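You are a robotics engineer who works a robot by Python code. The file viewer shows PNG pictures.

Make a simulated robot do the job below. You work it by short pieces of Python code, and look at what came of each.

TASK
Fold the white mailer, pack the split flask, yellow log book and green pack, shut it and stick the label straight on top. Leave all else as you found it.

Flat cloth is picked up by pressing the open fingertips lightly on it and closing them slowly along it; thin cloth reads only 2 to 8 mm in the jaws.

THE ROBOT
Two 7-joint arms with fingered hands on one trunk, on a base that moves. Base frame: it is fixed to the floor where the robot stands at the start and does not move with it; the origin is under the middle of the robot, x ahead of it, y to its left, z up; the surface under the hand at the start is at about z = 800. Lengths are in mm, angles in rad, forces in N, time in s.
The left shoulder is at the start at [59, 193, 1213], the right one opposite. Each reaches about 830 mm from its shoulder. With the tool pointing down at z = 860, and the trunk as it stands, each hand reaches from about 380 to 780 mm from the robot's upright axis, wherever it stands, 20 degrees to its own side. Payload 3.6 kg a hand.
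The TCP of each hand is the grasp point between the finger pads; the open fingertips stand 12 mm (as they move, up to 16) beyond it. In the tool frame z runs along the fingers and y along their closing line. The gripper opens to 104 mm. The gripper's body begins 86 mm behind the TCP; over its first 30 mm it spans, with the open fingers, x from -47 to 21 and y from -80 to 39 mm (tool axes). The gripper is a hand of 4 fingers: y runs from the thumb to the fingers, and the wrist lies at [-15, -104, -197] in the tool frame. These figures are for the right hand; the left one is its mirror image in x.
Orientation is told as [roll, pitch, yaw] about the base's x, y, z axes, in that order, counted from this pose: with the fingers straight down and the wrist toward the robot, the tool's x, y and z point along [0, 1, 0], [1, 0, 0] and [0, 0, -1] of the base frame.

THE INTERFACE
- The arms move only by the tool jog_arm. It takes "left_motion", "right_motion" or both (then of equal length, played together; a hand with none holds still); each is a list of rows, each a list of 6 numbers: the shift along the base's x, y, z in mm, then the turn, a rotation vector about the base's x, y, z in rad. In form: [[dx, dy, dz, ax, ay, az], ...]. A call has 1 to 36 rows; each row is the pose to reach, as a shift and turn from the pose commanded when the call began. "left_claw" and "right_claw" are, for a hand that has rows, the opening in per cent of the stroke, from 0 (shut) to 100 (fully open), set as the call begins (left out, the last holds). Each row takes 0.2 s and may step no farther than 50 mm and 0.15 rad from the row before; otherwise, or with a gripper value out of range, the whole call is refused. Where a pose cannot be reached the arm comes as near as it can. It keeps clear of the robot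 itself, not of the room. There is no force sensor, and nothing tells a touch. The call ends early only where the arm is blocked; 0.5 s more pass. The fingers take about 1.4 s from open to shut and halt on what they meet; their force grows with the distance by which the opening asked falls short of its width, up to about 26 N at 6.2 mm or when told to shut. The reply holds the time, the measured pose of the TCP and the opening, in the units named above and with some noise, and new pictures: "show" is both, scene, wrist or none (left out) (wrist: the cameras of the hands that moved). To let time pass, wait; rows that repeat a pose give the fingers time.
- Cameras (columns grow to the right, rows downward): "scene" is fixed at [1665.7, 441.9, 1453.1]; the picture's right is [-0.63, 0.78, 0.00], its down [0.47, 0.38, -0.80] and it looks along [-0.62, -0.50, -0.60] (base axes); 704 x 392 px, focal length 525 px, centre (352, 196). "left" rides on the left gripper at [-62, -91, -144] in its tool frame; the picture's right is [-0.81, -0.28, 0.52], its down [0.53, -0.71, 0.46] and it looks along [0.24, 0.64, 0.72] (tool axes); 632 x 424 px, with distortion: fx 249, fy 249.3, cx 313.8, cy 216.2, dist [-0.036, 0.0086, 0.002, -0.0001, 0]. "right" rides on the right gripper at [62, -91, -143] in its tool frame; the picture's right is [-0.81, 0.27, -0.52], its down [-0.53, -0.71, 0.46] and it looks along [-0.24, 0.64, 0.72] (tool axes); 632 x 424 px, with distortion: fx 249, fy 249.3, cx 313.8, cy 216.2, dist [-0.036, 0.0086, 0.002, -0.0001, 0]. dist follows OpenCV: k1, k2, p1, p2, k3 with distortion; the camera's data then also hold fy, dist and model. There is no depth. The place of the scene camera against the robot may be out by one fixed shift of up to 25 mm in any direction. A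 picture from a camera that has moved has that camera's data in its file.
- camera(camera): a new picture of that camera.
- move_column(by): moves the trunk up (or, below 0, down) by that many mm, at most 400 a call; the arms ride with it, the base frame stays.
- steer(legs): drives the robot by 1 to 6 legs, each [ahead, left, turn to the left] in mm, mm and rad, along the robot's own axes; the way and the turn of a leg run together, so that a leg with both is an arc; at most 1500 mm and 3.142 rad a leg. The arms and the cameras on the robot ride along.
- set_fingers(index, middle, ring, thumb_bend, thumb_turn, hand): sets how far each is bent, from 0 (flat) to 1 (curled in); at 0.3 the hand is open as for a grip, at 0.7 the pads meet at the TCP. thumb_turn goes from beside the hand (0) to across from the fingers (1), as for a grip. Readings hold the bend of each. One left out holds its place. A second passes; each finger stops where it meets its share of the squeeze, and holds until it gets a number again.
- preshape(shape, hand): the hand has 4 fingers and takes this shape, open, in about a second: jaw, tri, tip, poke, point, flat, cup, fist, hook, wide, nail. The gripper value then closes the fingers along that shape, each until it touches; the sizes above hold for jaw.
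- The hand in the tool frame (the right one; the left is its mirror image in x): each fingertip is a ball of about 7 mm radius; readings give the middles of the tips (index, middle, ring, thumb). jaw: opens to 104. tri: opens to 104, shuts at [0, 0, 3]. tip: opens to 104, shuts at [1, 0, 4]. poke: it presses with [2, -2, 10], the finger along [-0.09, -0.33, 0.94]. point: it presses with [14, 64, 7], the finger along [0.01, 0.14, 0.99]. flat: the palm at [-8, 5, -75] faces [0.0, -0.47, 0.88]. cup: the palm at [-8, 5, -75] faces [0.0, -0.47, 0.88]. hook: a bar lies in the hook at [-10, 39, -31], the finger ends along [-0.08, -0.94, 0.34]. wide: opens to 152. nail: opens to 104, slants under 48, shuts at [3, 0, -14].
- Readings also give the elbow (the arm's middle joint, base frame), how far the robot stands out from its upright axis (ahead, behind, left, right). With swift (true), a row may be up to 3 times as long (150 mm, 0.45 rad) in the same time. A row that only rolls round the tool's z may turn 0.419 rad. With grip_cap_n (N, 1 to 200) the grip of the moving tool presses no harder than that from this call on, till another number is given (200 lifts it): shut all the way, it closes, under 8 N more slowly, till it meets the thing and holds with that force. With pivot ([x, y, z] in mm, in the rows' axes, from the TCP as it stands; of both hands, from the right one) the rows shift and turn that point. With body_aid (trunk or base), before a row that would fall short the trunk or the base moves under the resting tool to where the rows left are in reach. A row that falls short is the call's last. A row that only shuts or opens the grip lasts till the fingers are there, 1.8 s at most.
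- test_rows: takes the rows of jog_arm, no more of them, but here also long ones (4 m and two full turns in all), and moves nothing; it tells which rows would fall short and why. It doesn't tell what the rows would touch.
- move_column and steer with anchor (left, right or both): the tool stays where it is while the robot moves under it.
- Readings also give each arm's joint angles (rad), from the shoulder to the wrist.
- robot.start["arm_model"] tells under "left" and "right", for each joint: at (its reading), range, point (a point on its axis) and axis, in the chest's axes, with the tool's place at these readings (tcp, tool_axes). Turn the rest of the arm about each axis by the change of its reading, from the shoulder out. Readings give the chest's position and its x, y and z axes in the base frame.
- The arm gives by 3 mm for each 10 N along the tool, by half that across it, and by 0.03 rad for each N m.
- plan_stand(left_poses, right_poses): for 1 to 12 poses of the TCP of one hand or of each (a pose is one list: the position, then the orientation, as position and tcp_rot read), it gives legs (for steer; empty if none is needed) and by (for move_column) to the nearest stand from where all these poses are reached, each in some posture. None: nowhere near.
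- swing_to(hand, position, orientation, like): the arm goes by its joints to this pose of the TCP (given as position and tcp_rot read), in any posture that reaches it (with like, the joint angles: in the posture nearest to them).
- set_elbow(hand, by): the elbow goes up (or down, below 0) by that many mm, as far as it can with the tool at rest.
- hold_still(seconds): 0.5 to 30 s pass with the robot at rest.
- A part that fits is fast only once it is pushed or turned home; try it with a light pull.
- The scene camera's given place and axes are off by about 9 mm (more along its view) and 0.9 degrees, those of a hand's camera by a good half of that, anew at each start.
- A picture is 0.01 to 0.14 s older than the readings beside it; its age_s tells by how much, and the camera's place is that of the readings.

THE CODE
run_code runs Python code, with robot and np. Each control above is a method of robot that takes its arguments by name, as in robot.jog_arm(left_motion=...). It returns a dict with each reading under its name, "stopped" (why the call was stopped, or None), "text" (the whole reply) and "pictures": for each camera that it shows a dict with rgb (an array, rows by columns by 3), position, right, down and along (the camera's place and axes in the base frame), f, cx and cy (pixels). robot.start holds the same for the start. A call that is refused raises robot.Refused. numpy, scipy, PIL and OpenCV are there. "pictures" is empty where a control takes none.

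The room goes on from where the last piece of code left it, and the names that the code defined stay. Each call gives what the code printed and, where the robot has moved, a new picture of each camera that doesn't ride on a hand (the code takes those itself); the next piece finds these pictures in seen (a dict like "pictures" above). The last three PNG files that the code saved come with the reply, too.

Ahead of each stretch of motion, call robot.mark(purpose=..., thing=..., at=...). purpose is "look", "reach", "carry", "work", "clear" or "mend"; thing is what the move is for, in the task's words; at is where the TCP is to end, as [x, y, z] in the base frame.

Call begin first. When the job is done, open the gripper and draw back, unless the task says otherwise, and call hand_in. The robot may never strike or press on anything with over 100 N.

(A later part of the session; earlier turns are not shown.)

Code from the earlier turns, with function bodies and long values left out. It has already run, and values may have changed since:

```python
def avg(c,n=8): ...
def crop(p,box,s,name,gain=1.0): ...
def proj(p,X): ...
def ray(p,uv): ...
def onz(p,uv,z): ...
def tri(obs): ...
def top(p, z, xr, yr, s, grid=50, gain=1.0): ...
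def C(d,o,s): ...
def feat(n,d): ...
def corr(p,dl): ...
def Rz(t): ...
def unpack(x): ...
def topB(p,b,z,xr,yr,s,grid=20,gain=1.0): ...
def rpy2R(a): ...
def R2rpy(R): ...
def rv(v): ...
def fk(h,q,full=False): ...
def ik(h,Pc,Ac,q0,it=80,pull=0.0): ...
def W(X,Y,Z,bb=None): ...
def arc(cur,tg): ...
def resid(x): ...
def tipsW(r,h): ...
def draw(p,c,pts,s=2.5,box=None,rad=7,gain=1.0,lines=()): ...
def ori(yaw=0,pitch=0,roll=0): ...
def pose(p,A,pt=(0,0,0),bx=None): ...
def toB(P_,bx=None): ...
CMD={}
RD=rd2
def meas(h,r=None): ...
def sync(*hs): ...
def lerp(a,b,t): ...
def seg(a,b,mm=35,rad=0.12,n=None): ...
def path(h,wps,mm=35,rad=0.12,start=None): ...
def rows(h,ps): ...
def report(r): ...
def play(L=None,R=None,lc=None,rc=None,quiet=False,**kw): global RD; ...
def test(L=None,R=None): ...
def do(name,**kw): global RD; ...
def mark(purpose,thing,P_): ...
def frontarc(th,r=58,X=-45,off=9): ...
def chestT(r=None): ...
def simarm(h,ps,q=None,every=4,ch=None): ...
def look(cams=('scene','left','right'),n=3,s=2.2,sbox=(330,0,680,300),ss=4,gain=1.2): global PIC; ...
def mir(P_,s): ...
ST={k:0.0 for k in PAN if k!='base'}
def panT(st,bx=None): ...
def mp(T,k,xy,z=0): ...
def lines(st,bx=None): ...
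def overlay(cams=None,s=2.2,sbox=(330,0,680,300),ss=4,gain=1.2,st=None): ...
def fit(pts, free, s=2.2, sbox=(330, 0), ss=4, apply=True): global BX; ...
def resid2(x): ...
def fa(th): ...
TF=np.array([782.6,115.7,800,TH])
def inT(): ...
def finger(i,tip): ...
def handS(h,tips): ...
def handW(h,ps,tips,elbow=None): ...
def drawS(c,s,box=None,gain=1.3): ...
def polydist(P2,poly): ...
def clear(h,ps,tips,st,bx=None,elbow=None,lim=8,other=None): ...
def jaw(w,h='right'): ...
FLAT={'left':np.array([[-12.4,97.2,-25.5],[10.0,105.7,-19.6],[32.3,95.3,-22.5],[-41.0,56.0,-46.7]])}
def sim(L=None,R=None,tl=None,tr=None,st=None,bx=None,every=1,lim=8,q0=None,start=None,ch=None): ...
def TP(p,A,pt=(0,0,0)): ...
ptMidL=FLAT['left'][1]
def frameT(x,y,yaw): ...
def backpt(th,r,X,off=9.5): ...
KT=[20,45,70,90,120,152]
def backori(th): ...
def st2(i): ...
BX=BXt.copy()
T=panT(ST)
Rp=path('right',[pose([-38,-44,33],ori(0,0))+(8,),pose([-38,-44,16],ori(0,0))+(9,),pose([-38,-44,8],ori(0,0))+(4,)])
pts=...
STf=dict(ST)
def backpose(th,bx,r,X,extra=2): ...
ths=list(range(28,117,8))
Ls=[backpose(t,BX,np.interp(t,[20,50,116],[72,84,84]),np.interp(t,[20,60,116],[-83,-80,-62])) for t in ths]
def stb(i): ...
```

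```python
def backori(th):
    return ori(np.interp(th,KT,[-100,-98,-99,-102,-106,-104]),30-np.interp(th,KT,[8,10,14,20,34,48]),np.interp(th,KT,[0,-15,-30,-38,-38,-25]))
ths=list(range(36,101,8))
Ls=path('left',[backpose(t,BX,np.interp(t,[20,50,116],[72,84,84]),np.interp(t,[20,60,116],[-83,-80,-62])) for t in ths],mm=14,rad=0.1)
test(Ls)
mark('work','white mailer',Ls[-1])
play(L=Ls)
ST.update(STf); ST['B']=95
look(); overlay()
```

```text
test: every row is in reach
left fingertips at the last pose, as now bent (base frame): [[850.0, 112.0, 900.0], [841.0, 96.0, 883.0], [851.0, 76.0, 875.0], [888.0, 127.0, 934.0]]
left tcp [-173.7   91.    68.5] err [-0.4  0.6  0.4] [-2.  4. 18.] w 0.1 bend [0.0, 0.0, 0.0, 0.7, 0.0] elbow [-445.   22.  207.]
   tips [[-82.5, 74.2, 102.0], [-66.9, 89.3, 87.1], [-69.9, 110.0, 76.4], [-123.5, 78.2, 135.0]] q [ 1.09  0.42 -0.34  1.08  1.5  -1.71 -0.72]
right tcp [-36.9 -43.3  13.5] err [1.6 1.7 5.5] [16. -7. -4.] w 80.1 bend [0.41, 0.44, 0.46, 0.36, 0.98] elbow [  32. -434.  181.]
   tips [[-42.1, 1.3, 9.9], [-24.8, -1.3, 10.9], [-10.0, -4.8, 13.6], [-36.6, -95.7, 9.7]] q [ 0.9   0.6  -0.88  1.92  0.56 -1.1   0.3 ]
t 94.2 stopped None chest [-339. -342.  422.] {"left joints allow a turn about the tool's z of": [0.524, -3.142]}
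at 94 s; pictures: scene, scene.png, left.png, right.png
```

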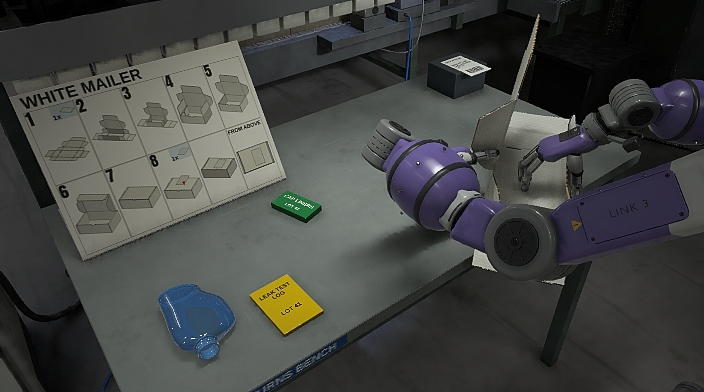

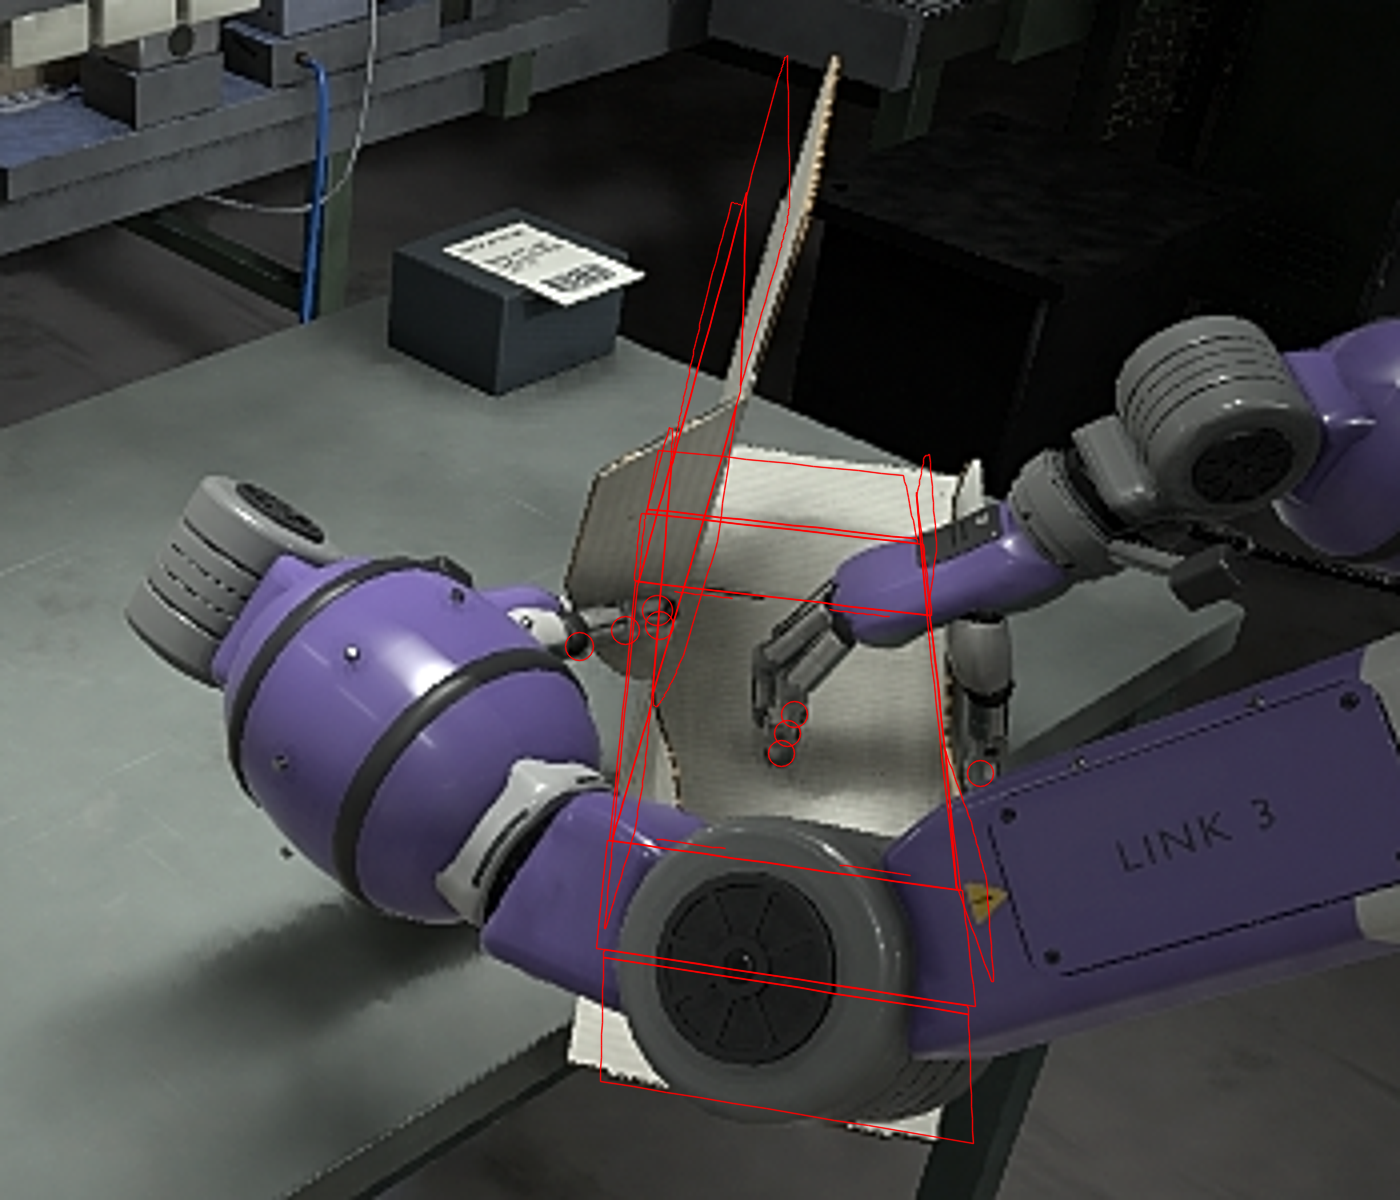

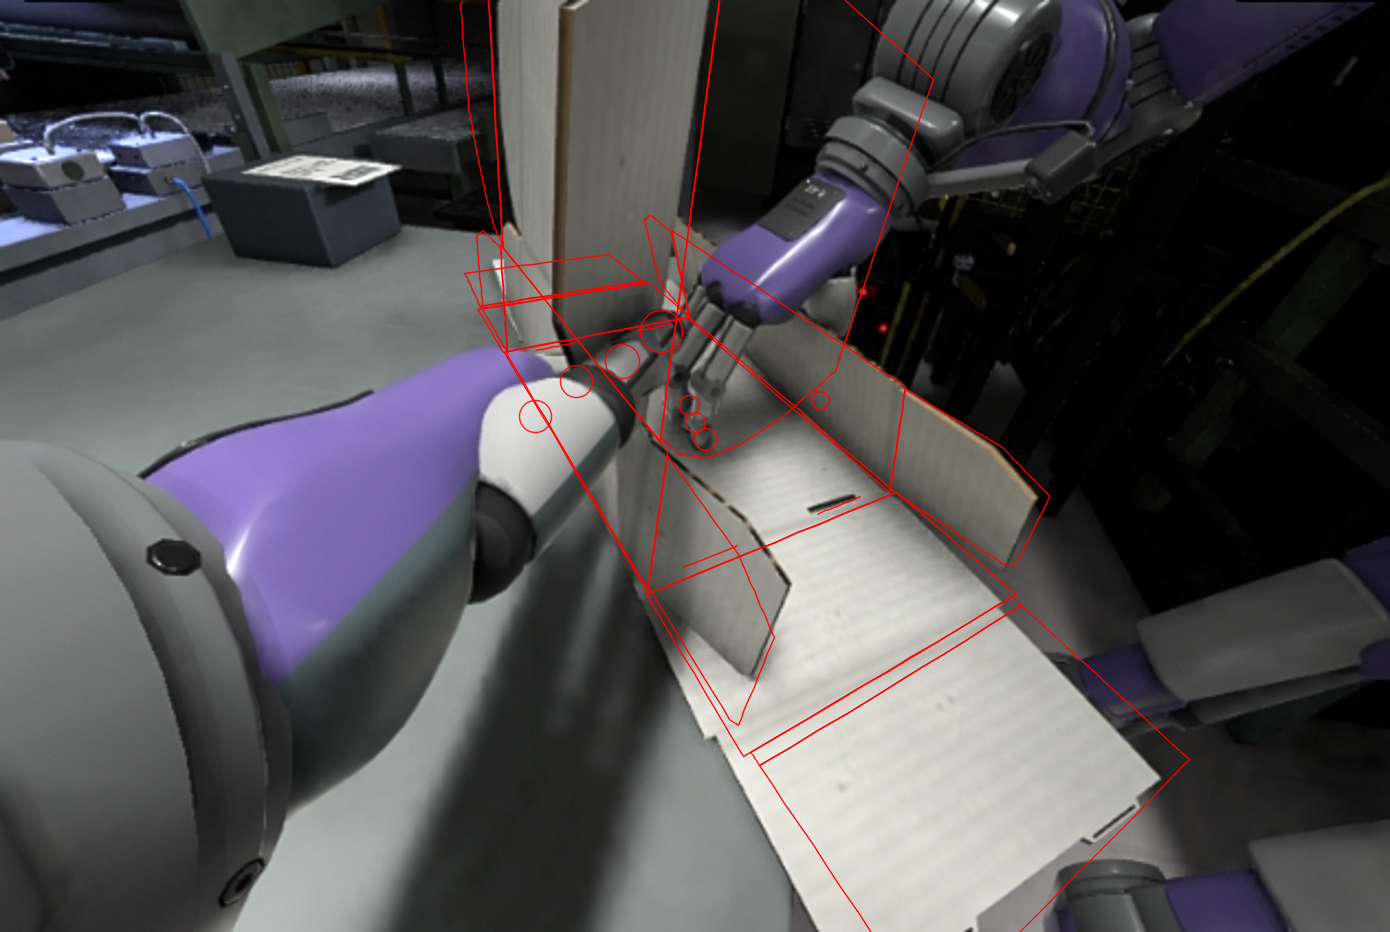

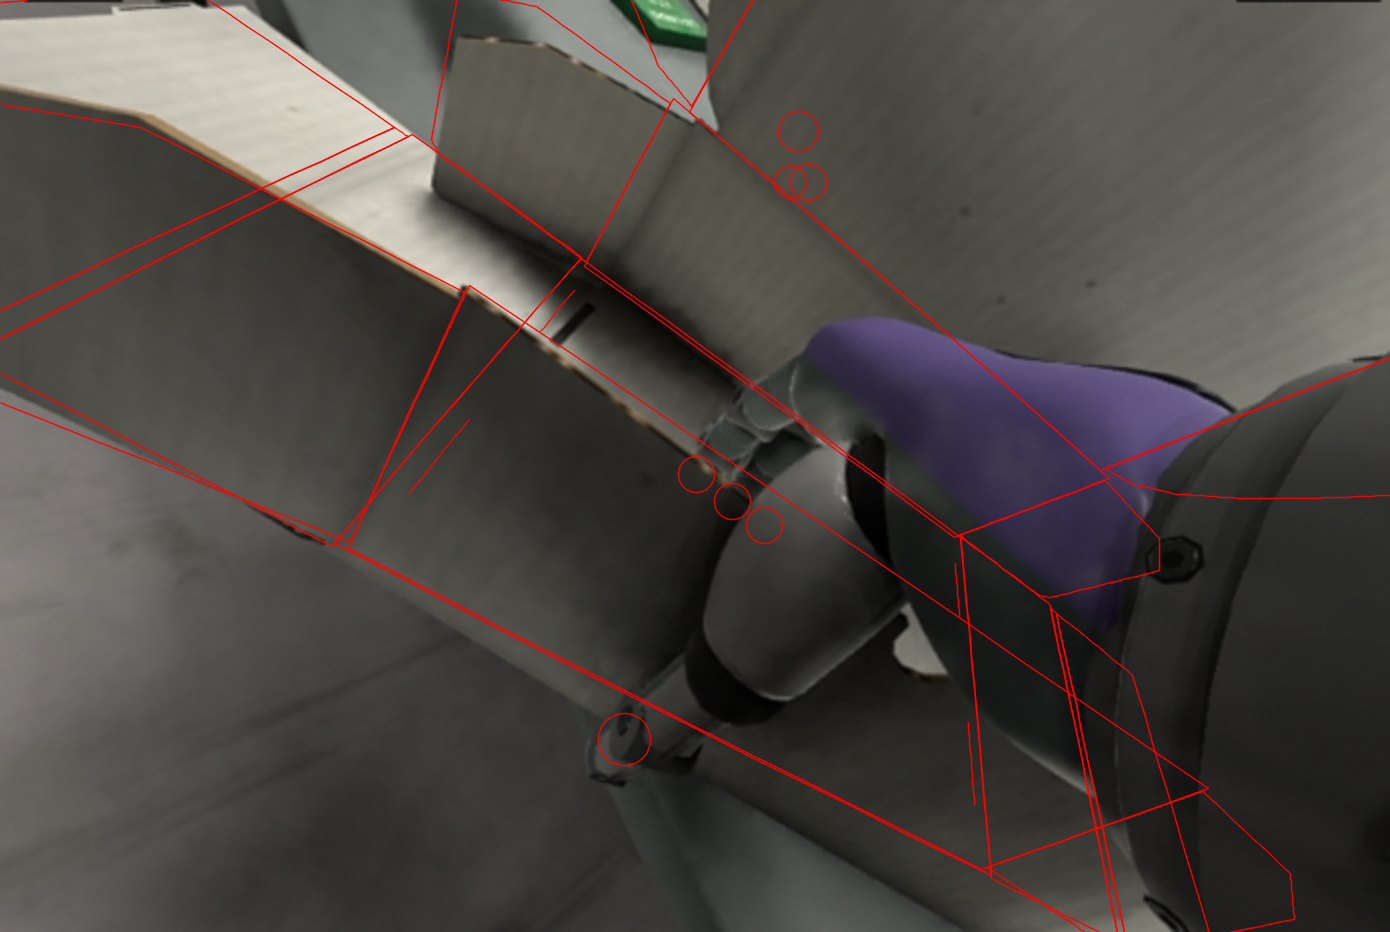

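```python
ST.update(B=98,Wl=-40,EBl=15)
pts=[('scene','Il',(-297.5,75.8),(568,1059)),('scene','Il',(-297.5,-75.8),(936,1139)),('scene','Ir',(297.5,-75.8),(955,479)),('scene','T',(107,397),(836,57)),('scene','L',(-116.5,325),(745,397)),('scene','Wl',(-189.1,291.9),(598,472)),('scene','Wl',(-189.1,235.4),(565,585)),('scene','EFr',(200.8,-146.8),(976,460)),
('right','base',(-119.7,59.8),(591,307)),('right','EBl',(-200.8,146.8),(457,38)),('right','EBl',(-175.1,159.5),(547,45)),('right','EFl',(-175.1,-159.5),(148,117)),('right','F',(-123.2,-164.8),(466,287)),('right','Il',(-297.5,75.8),(244,7)),('right','B',(-123.2,165),(700,120)),
('left','base',(-119.7,-59.8),(854,496)),('left','base',(-119.7,-26.8),(809,511)),('left','Ol',(-210,83),(705,738)),('left','Il',(-297.5,-75.8),(1160,778)),('left','EBl',(-200.8,146.8),(790,583)),('left','EFl',(-200.8,-146.8),(1037,497)),('left','F',(-123.2,-164.8),(905,386)),('left','Wl',(-189.1,235.4),(563,8))]
fit(pts,['x','y','yaw','dz','tx','F','B','L','EBl','Wl','EFl']); inT(); report(RD)
for h in ('left','right'): print(h,clear(h,meas(h),RD[h+'_fingertips'],ST,None,np.array(RD[h+'_elbow']),10))
overlay(sbox=(420,40,620,240),ss=6)
```

```text
{'x': 4.8, 'y': -7.5, 'yaw': -4.3, 'dz': 0.3, 'tx': 0.1, 'F': 103.1, 'B': 96.2, 'L': 0.8, 'EBl': 20.0, 'Wl': -46.0, 'EFl': -8.8} res [  0.6   0.6   0.8   0.9   4.3   0.7   0.4   0.1   2.9   1.9   1.7   1.1   0.8   3.4   0.9   1.8   1.3   2.3   5.    3.7   4.3   2.  141.3]
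box in table frame [ 54.6 -22.    0. ] 34.1
left tcp [-185.4   84.8   68.5] err [-0.5  0.6  0.4] [-2.  3. 18.] w 0.1 bend [0.0, 0.0, 0.0, 0.7, 0.0] elbow [-450.   -4.  207.]
   tips [[-93.2, 74.9, 102.0], [-78.8, 91.2, 87.1], [-83.3, 111.6, 76.4], [-134.3, 75.8, 135.0]] q [ 1.09  0.42 -0.34  1.08  1.5  -1.71 -0.72]
right tcp [-38.9 -38.8  13.5] err [1.5 1.8 5.5] [16. -6. -4.] w 80.1 bend [0.41, 0.44, 0.46, 0.36, 0.98] elbow [  59. -423.  180.]
   tips [[-47.4, 5.3, 9.9], [-30.0, 4.0, 10.9], [-14.9, 1.6, 13.6], [-34.7, -91.1, 9.7]] q [ 0.9   0.6  -0.88  1.92  0.56 -1.1   0.3 ]
t 94.2 stopped None chest [-318. -359.  422.] {"left joints allow a turn about the tool's z of": [0.524, -3.142]}
left {'B': 'idx6:9o', 'L': 'idx6:-4o', 'Wl': 'idx0:-3o'}
right {'base': 'idx6:-0i', 'F': 'th0:0o', 'table': 'idx6:2'}
at 94 s; pictures: scene.png, left.png, right.png
```

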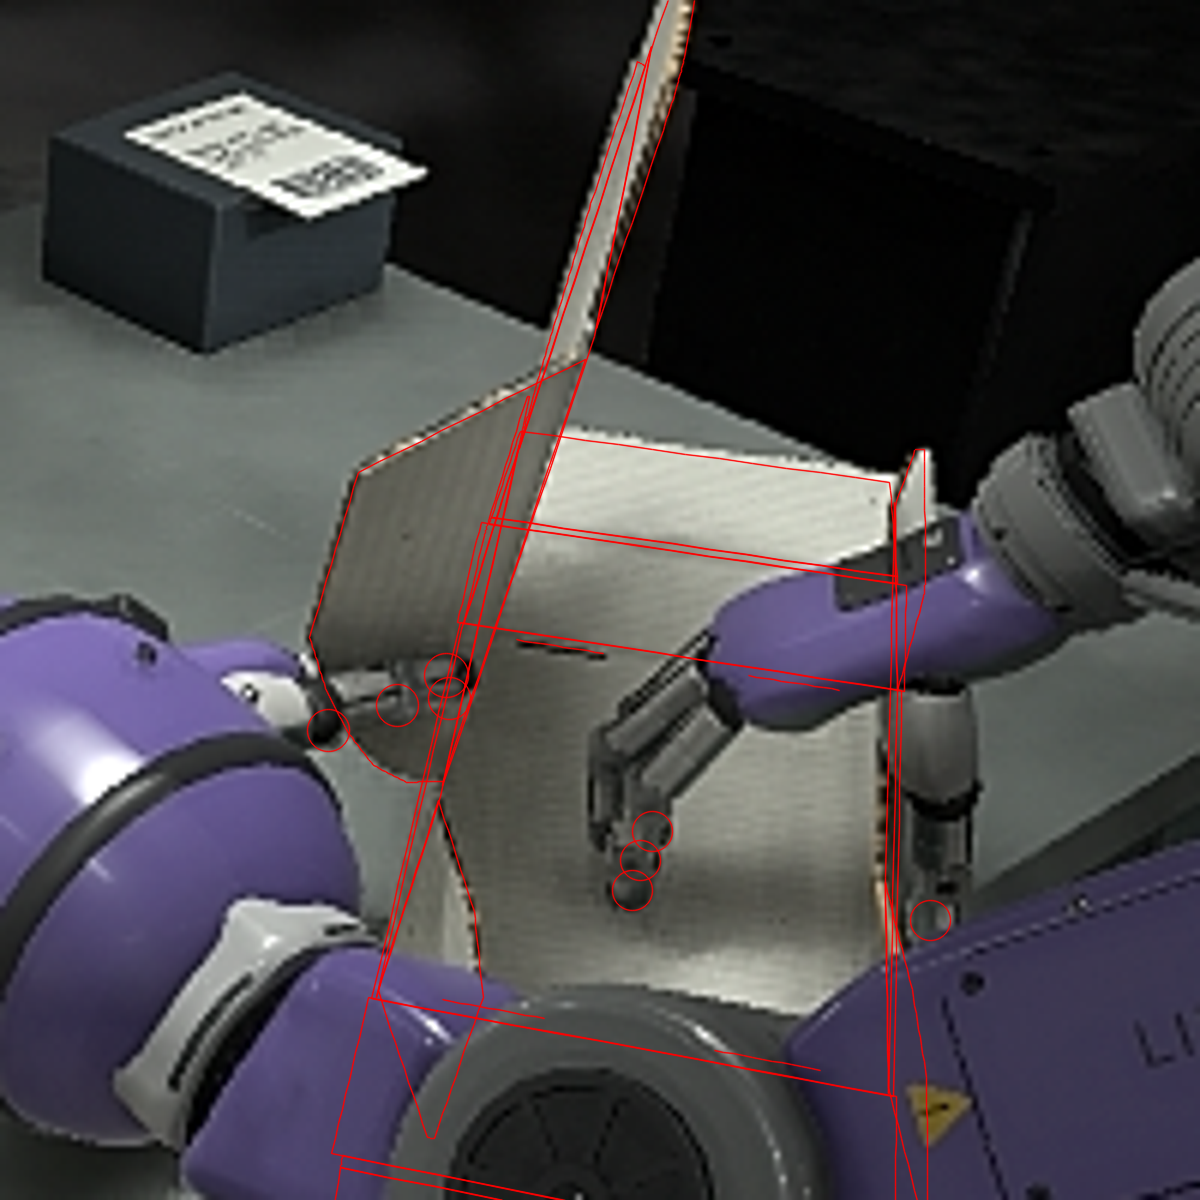

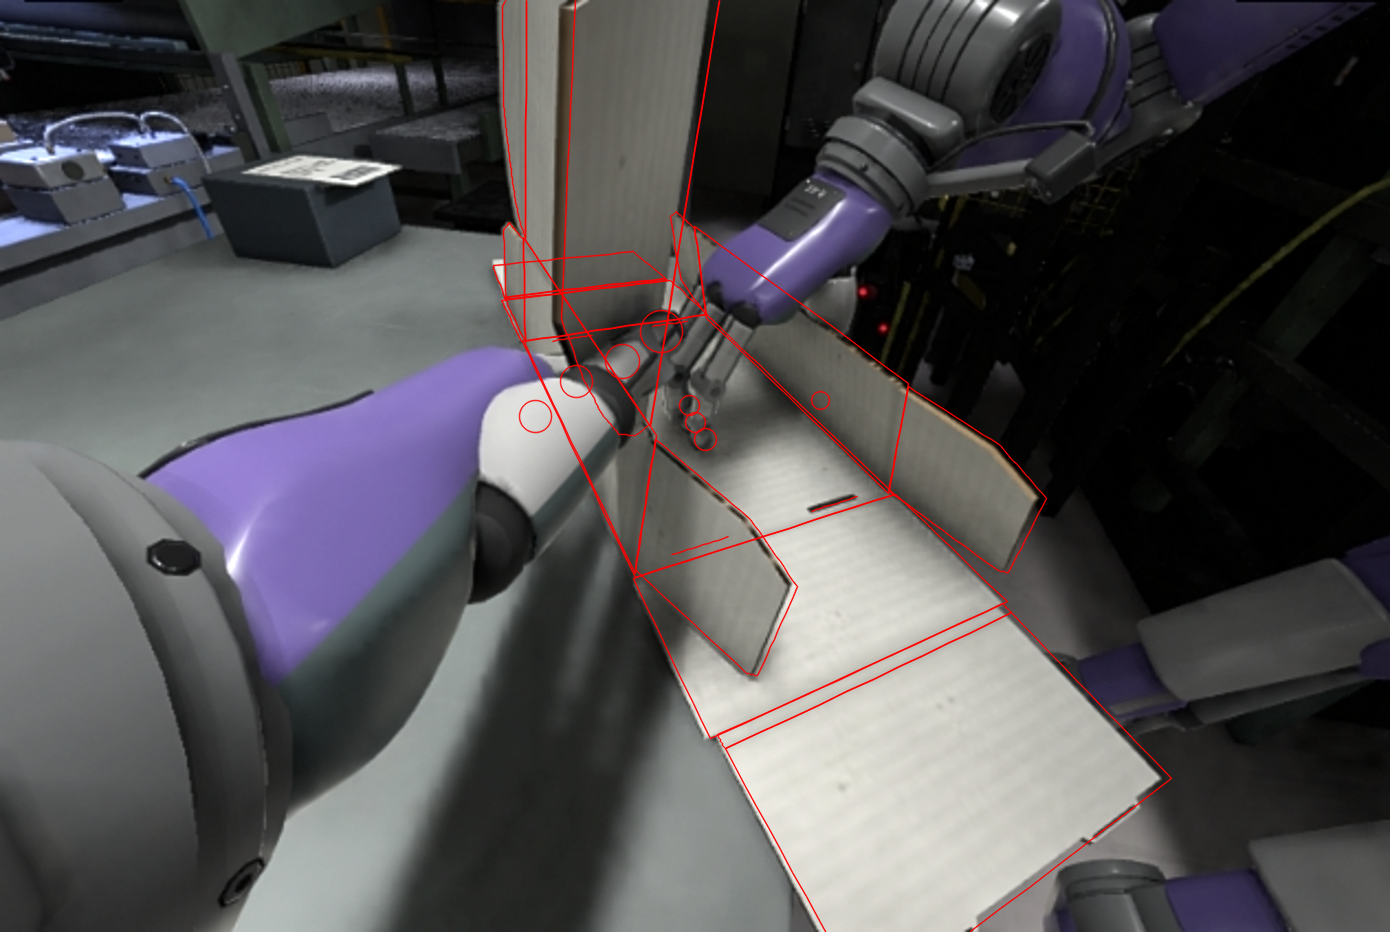

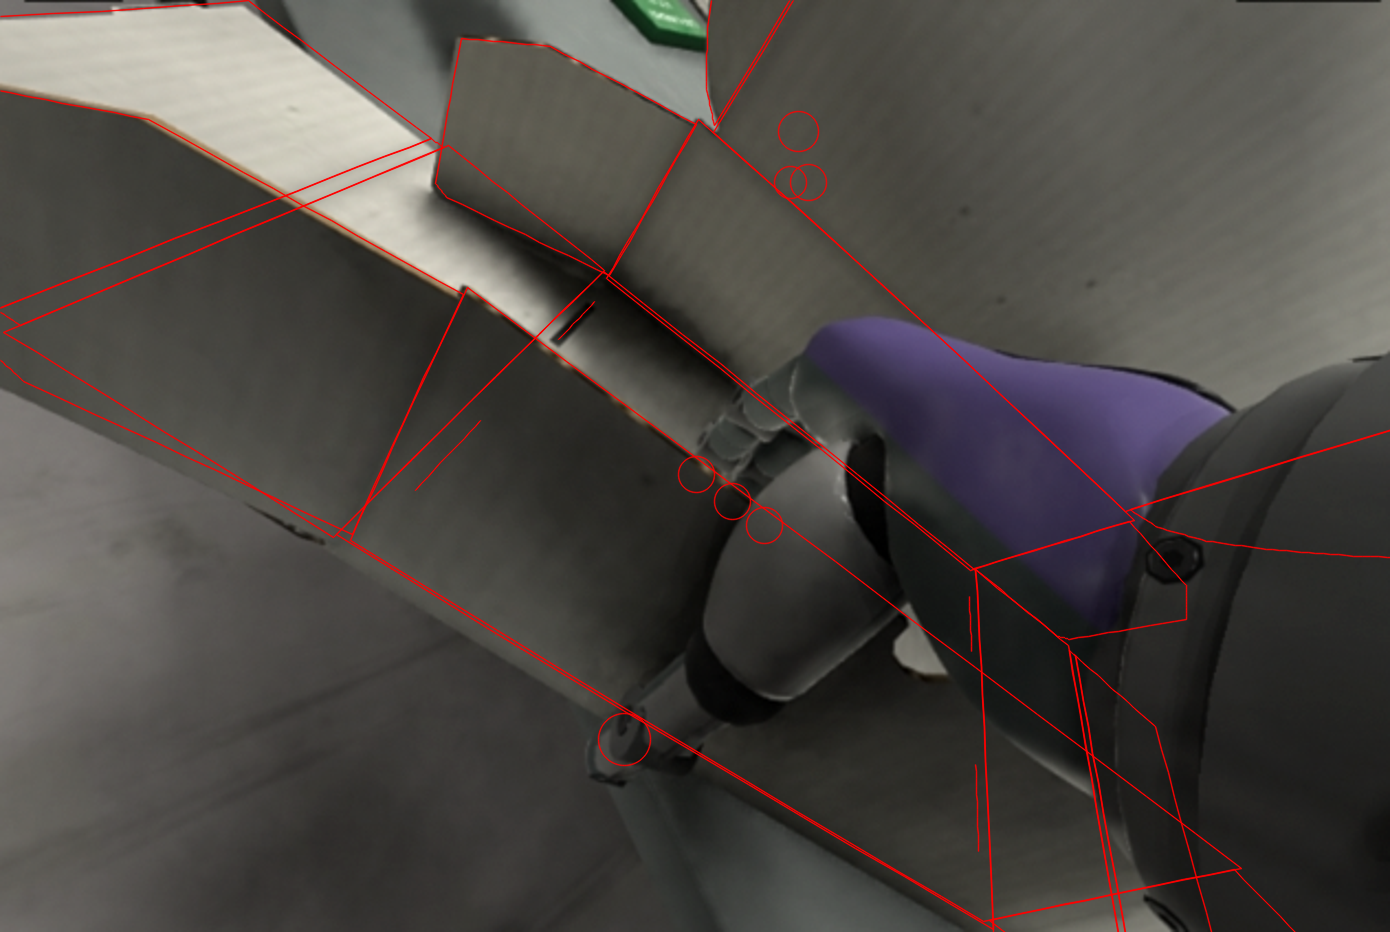

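```python
ths=list(range(104,153,6))
Ls=[backpose(t,BX,np.interp(t,[96,125,152],[82,64,60]),np.interp(t,[96,130],[-75,-62]),extra=0) for t in ths]
Rh=pose([-40,-60,10],ori(3,0))
def stb(i):
    s=dict(ST); s['B']=ths[i]; s['L']=-max(0,ths[i]-118); s['Wl']=-40; s['F']=92; s['EBl']=s['EBr']=-max(0,ths[i]-125); return s
sim(Ls,[pose([-40,-60,16],ori(3,0))],tr=jaw(48),st=stb,lim=6); test(path('left',Ls,mm=14,rad=0.1),[Rh])
for t,p in zip(ths,Ls): print(t,toB(FLAT['left']@p[1].T+p[0]).round(0).tolist())
```

```text
0  L q4=0.9 q6=-1.8 {B: idx6:4o, L: idx6:-3o, Wl: th4:-2o} R q4=2.0 q6=-1.1 {base: mid6:-1i, F: th5:2o, table: idx6:2}
1  L q4=1.0 q6=-1.8 {B: idx6:2o, L: idx6:-3o, Wl: th4:4o} R q4=2.0 q6=-1.1 {base: mid6:-1i, F: th5:2o, table: idx6:2}
2  L q4=1.0 q6=-1.8 {B: idx6:0o, L: idx6:-3o} R q4=2.0 q6=-1.1 {base: mid6:-1i, F: th5:2o, table: idx6:2}
3  L q4=1.1 q6=-1.8 {B: idx6:-2o, L: idx6:-3o} R q4=2.0 q6=-1.1 {base: mid6:-1i, F: th5:2o, table: idx6:2}
4  L q4=1.1 q6=-1.8 {B: idx6:-2o, L: idx6:-2o} R q4=2.0 q6=-1.1 {base: mid6:-1i, F: th5:2o, table: idx6:2}
5  L q4=1.2 q6=-1.8 {B: idx6:-0o, L: idx6:-1o} R q4=2.0 q6=-1.1 {base: mid6:-1i, F: th5:2o, table: idx6:2}
6  L q4=1.3 q6=-1.7 {B: mid6:1o, L: idx6:-0o} R q4=2.0 q6=-1.1 {base: mid6:-1i, F: th5:2o, table: idx6:2}
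7  L q4=1.3 q6=-1.7 {B: mid6:0o, L: idx6:1o} R q4=2.0 q6=-1.1 {base: mid6:-1i, F: th5:2o, table: idx6:2}
8  L q4=1.4 q6=-1.8 {B: mid6:0o, L: idx6:2o, other: idx6-idx2:24} R q4=2.0 q6=-1.1 {base: mid6:-1i, F: th5:2o, L: mid0:0i, table: idx6:2, other: idx2-idx6:24}
test: every row is in reach
left fingertips at the last pose, as now bent (base frame): [[810.0, 161.0, 850.0], [806.0, 139.0, 836.0], [817.0, 119.0, 833.0], [834.0, 177.0, 895.0]]
right fingertips at the last pose, as now bent (base frame): [[775.0, 182.0, 806.0], [758.0, 177.0, 807.0], [742.0, 175.0, 810.0], [732.0, 269.0, 807.0]]
104 [[-85.0, 67.0, 98.0], [-72.0, 78.0, 80.0], [-77.0, 99.0, 68.0], [-129.0, 68.0, 129.0]]
110 [[-82.0, 58.0, 93.0], [-70.0, 69.0, 75.0], [-75.0, 90.0, 63.0], [-124.0, 59.0, 127.0]]
116 [[-79.0, 50.0, 87.0], [-67.0, 61.0, 68.0], [-73.0, 83.0, 57.0], [-120.0, 51.0, 123.0]]
122 [[-76.0, 42.0, 80.0], [-65.0, 54.0, 62.0], [-71.0, 76.0, 51.0], [-115.0, 43.0, 118.0]]
128 [[-73.0, 37.0, 75.0], [-63.0, 50.0, 57.0], [-69.0, 72.0, 48.0], [-111.0, 35.0, 114.0]]
134 [[-71.0, 31.0, 70.0], [-62.0, 45.0, 52.0], [-68.0, 67.0, 45.0], [-108.0, 27.0, 110.0]]
140 [[-71.0, 25.0, 65.0], [-62.0, 40.0, 47.0], [-68.0, 63.0, 41.0], [-106.0, 20.0, 106.0]]
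146 [[-70.0, 21.0, 60.0], [-62.0, 36.0, 42.0], [-68.0, 60.0, 38.0], [-104.0, 13.0, 101.0]]
152 [[-70.0, 17.0, 54.0], [-62.0, 33.0, 37.0], [-68.0, 57.0, 34.0], [-102.0, 7.0, 96.0]]
at 94 s; pictures: scene
```

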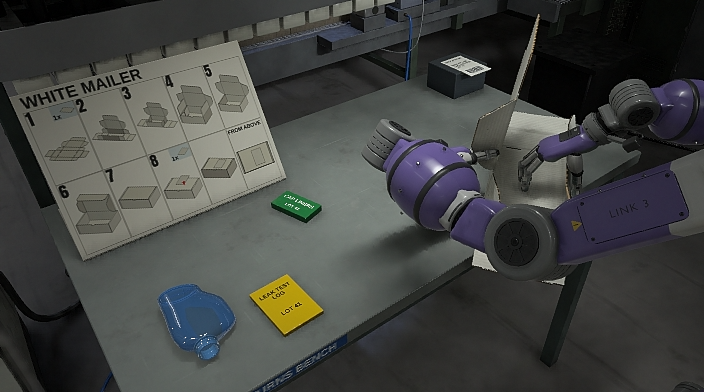

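```python
def backori(th):
    return ori(np.interp(th,KT,[-100,-98,-99,-100,-101,-100]),30-np.interp(th,KT,[8,10,14,21,30,36]),np.interp(th,KT,[0,-15,-30,-38,-34,-25]))
def bp(t,dX=0): return backpose(t,BX,np.interp(t,[96,125,152],[82,66,61]),np.interp(t,[96,130,152],[-80,-86,-90])+dX,extra=0)
Rp=path('right',[pose([-42,-42,15],ori(3,0))])
mark('work','white mailer',bp(134))
play(R=Rp,quiet=True)
Rp=path('right',[pose([-54,-61,16],ori(2,0))+(8,),pose([-54,-61,10],ori(2,0))+(6,)])
play(R=Rp,rc=48)
Ls=path('left',[bp(t) for t in range(104,135,6)],mm=9,rad=0.1)
play(L=Ls)
ST.update(B=130,L=-12,F=92,EBl=0)
look(); overlay(sbox=(420,40,620,240),ss=6)
```

```text
left tcp [-186.    84.2   69.1] err [-1.  -0.1  1. ] [-2.  5.  3.] w 0.1 bend [0.0, 0.0, 0.0, 0.7, 0.0] elbow [-451.   -2.  207.]
   tips [[-87.1, 81.4, 114.1], [-79.2, 88.9, 87.5], [-83.5, 109.4, 76.8], [-134.9, 74.4, 135.5]] q [ 1.1   0.42 -0.34  1.07  1.5  -1.72 -0.73]
right tcp [-54.7 -60.   14.6] err [-0.7  1.   4.6] [ 8. -1.  1.] w 69.3 bend [0.47, 0.46, 0.5, 0.41, 0.99] elbow [  61. -437.  179.]
   tips [[-61.9, -22.9, 11.3], [-45.3, -21.6, 11.8], [-28.4, -25.1, 14.9], [-53.6, -105.0, 11.6]] q [ 0.86  0.62 -0.9   2.02  0.49 -1.14  0.4 ]
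t 96.3 stopped None chest [-317. -359.  421.] {"right joints allow a turn about the tool's z of": [1.92, -3.491]}
left tcp [-193.7   48.9   52.7] err [0.7 4.2 6.4] [ -8. -44.  34.] w 0.1 bend [0.0, 0.0, 0.0, 0.71, 0.0] elbow [-487.  -21.  185.]
   tips [[-88.8, 39.8, 89.2], [-84.9, 52.7, 64.7], [-91.1, 74.2, 57.4], [-139.3, 29.9, 114.6]] q [ 0.94  0.49 -0.39  1.42  1.41 -1.61 -0.58]
right tcp [-54.5 -60.9  18.6] err [-0.5  0.1  8.6] [26.  6.  0.] w 56.3 bend [0.51, 0.56, 0.54, 0.45, 1.0] elbow [  61. -441.  179.]
   tips [[-61.4, -29.8, 16.1], [-44.8, -33.9, 16.7], [-28.5, -32.3, 19.5], [-51.8, -102.9, 14.9]] q [ 0.85  0.63 -0.89  2.03  0.49 -1.13  0.4 ]
t 98.0 stopped None chest [-319. -360.  422.] {"left joints allow a turn about the tool's z of": [1.047, -3.491]}
at 98 s; pictures: scene, scene.png, left.png, right.png
```

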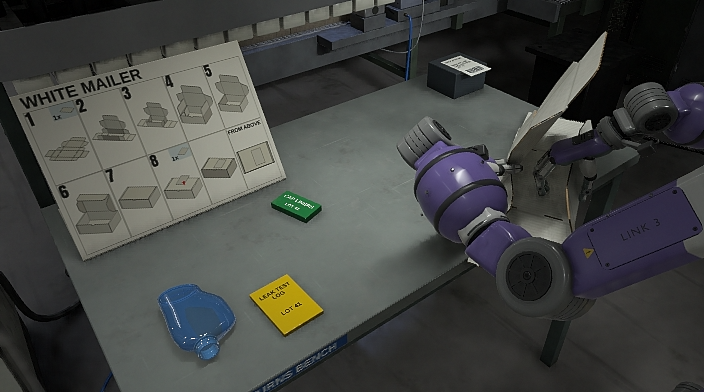

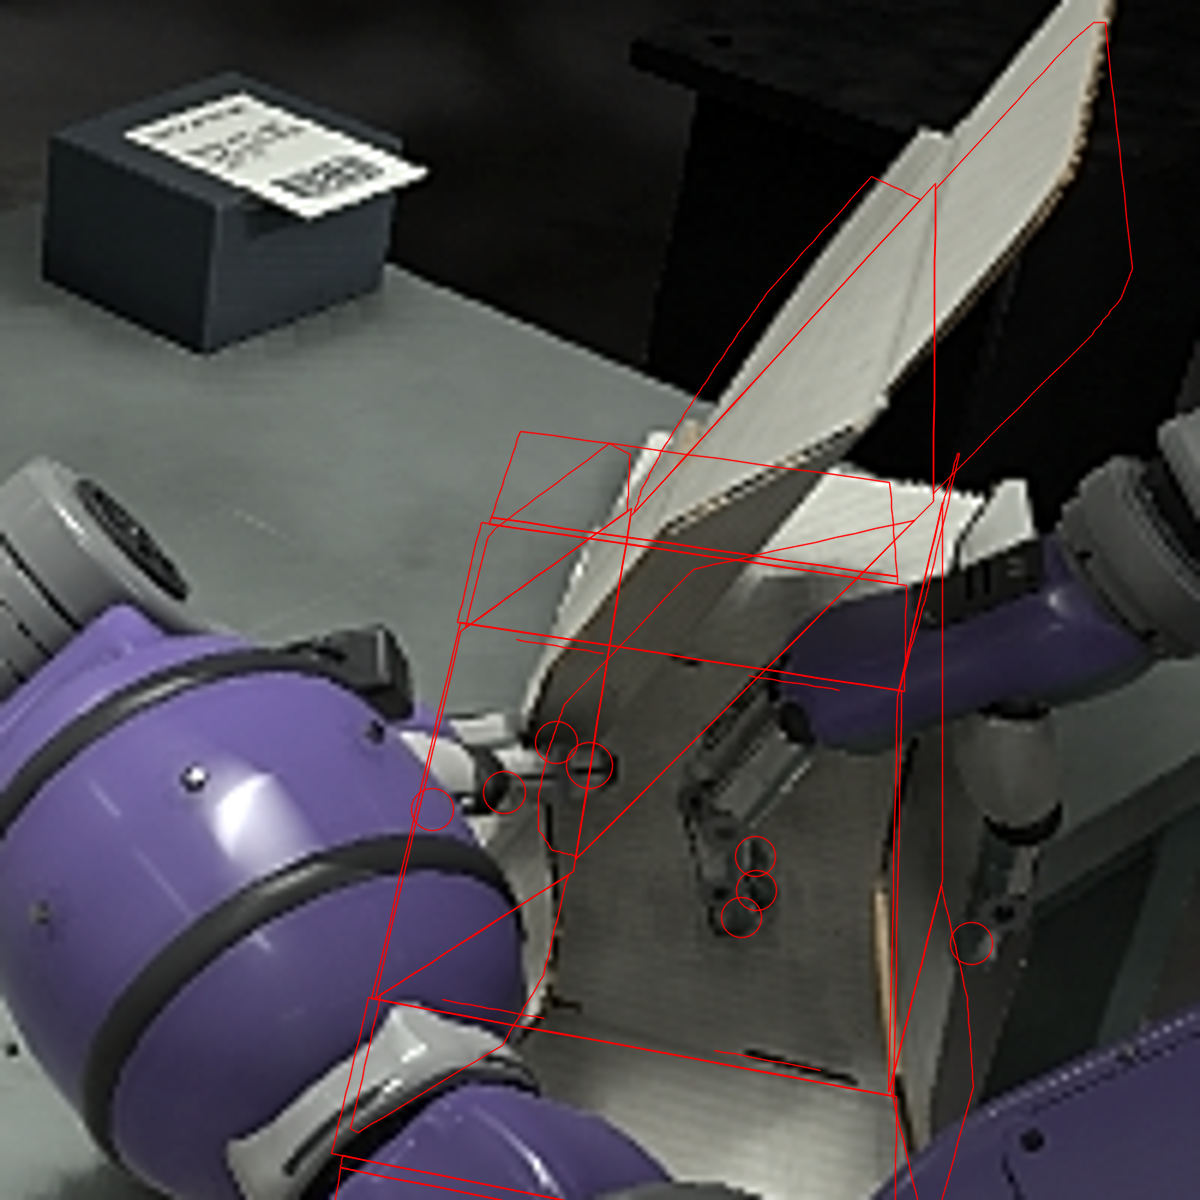

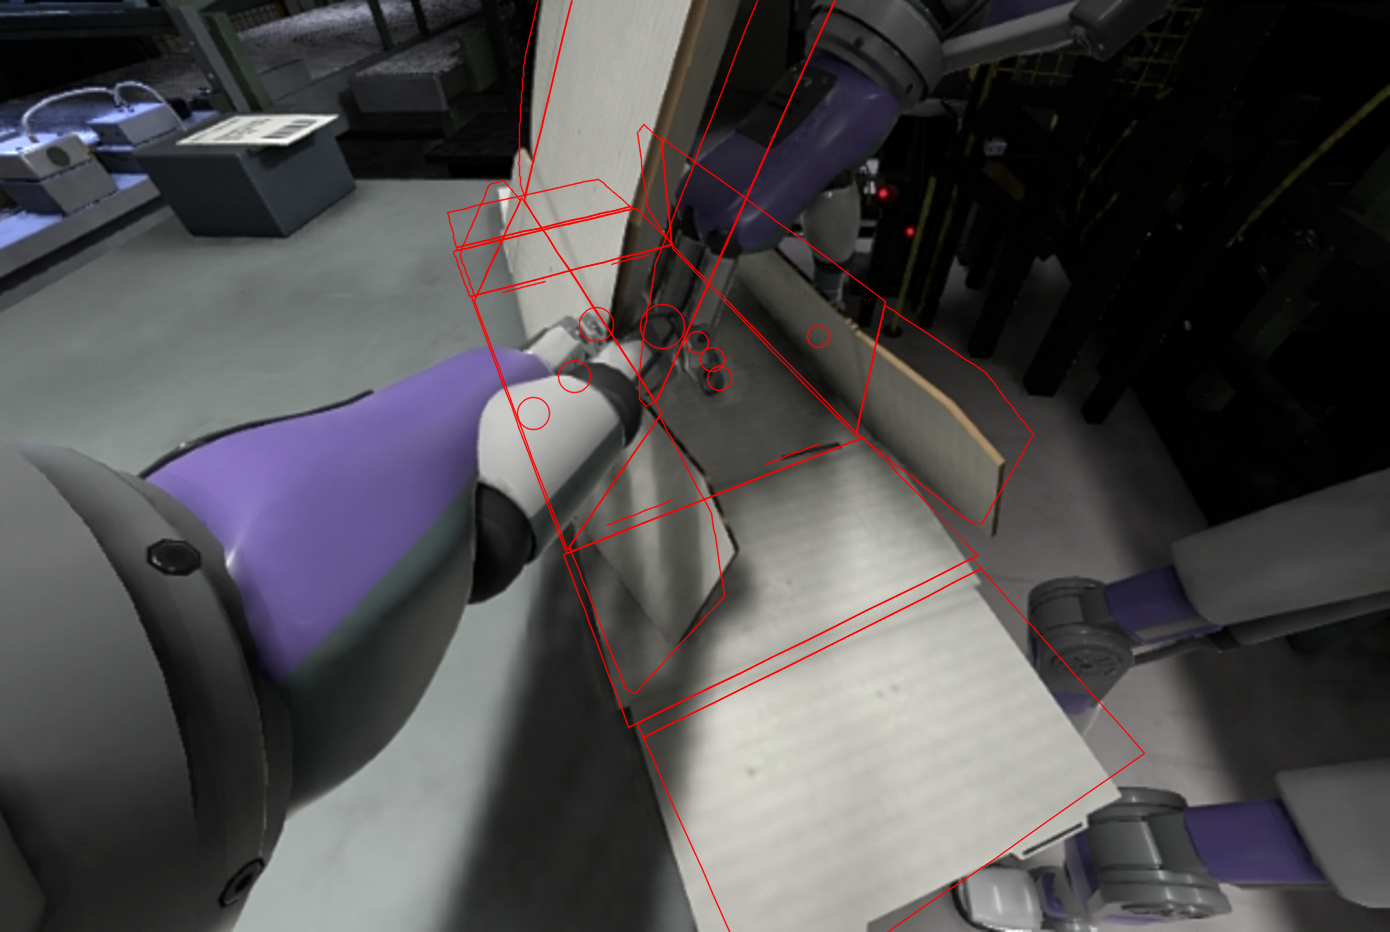

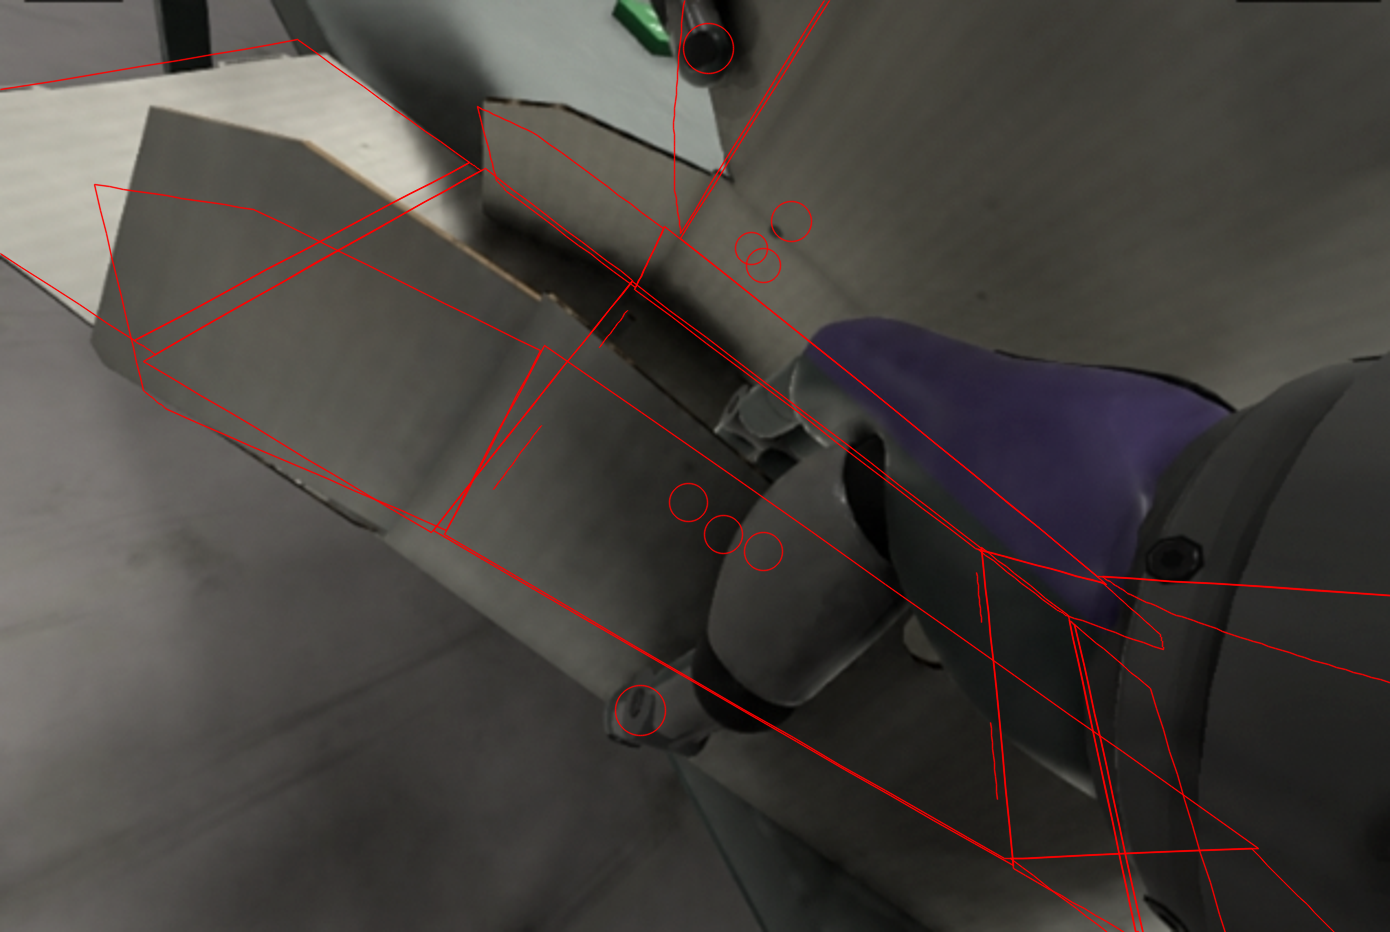

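```python
ST.update(B=112,Wl=-46,EBl=18,L=0)
pts=[('scene','L',(-116.5,325),(884,402)),('scene','Wl',(-189.1,291.9),(667,530)),('scene','Wl',(-189.1,235.4),(546,668)),('scene','Wr',(189.1,291.9),(923,130)),('scene','base',(-119.7,-59.8),(855,1081)),('scene','base',(-119.7,-26.8),(745,1053)),('scene','EBr',(175.1,159.5),(697,422)),
('right','EBl',(-200.8,146.8),(484,100)),('right','EBl',(-175.1,159.5),(565,105)),('right','EBl',(-200.8,89),(484,207)),('right','EFl',(-175.1,-159.5),(308,141)),('right','EFl',(-200.8,-146.8),(151,106)),('right','F',(-123.2,-164.8),(549,292)),('right','Il',(-297.5,75.8),(326,54)),('right','B',(-123.2,165),(715,173)),('right','base',(-119.7,59.8),(630,316)),
('left','base',(-119.7,-59.8),(839,444)),('left','base',(-119.7,-26.8),(779,462)),('left','Ol',(-210,83),(622,708)),('left','Il',(-297.5,-75.8),(1122,795)),('left','EBl',(-200.8,146.8),(738,550)),('left','EFl',(-200.8,-146.8),(1003,462)),('left','F',(-123.2,-164.8),(852,322)),('left','Ol',(-210,-83),(982,583))]
fit(pts,['x','y','yaw','dz','tx','ty','F','B','L','EBl','Wl','EFl','Ol'],sbox=(420,40),ss=6); inT(); report(RD)
for h in ('left','right'): print(h,clear(h,meas(h),RD[h+'_fingertips'],ST,None,np.array(RD[h+'_elbow']),10))
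T=panT(ST)
for k,xy in (('base',(-126,-82)),('base',(126,-82)),('base',(-126,82)),('base',(126,82)),('EBl',(-196,85))): print(k,xy,toB(mp(T,k,xy)).round(0),toB(mp(T,k,xy),TF).round(0))
overlay(sbox=(420,40,620,240),ss=6,gain=1.6)
```

```text
{'x': -3.2, 'y': -20.2, 'yaw': -5.8, 'dz': 4.5, 'tx': 2.6, 'ty': 1.0, 'F': 112.2, 'B': 112.1, 'L': -0.5, 'EBl': 19.9, 'Wl': -29.3, 'EFl': -9.1, 'Ol': -5.5} res [1.3 0.6 0.6 0.2 1.1 0.4 0.4 0.9 0.9 0.8 0.6 1.4 1.  1.9 1.4 3.4 1.5 3.  1.1 4.  2.8 5.3 4.2 3. ]
box in table frame [ 63.2 -40.5   0. ] 28.3
left tcp [-196.5   49.6   52.7] err [0.3 4.3 6.4] [ -3. -45.  34.] w 0.1 bend [0.0, 0.0, 0.0, 0.71, 0.0] elbow [-481.  -50.  185.]
   tips [[-91.1, 51.1, 89.2], [-88.6, 64.3, 64.7], [-96.9, 85.1, 57.4], [-140.4, 36.2, 114.6]] q [ 0.94  0.49 -0.39  1.42  1.41 -1.61 -0.58]
right tcp [-47.  -45.7  18.6] err [-0.6  0.   8.6] [25.  8.  0.] w 56.3 bend [0.51, 0.56, 0.54, 0.45, 1.0] elbow [ 106. -412.  179.]
   tips [[-56.9, -15.4, 16.1], [-40.0, -17.8, 16.7], [-24.0, -14.6, 19.5], [-40.0, -87.2, 14.9]] q [ 0.85  0.63 -0.89  2.03  0.49 -1.13  0.4 ]
t 98.0 stopped None chest [-280. -369.  422.] {"left joints allow a turn about the tool's z of": [1.047, -3.491]}
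left {'B': 'idx6:-3o', 'L': 'idx6:-4o', 'EBl': 'idx3:8o', 'Wl': 'th4:-1i'}
right {'base': 'idx6:1i', 'F': 'th5:0o', 'table': 'idx6:9'}
base (-126, -82) [-126.  -82.    5.] [  -9. -172.    5.]
base (126, -82) [126. -82.   1.] [213. -53.   1.]
base (-126, 82) [-126.   82.   13.] [-87. -28.  13.]
base (126, 82) [126.  82.   9.] [135.  91.   9.]
EBl (-196, 85) [-191.   57.    5.] [-132.  -81.    5.]
at 98 s; pictures: scene.png, left.png, right.png
```

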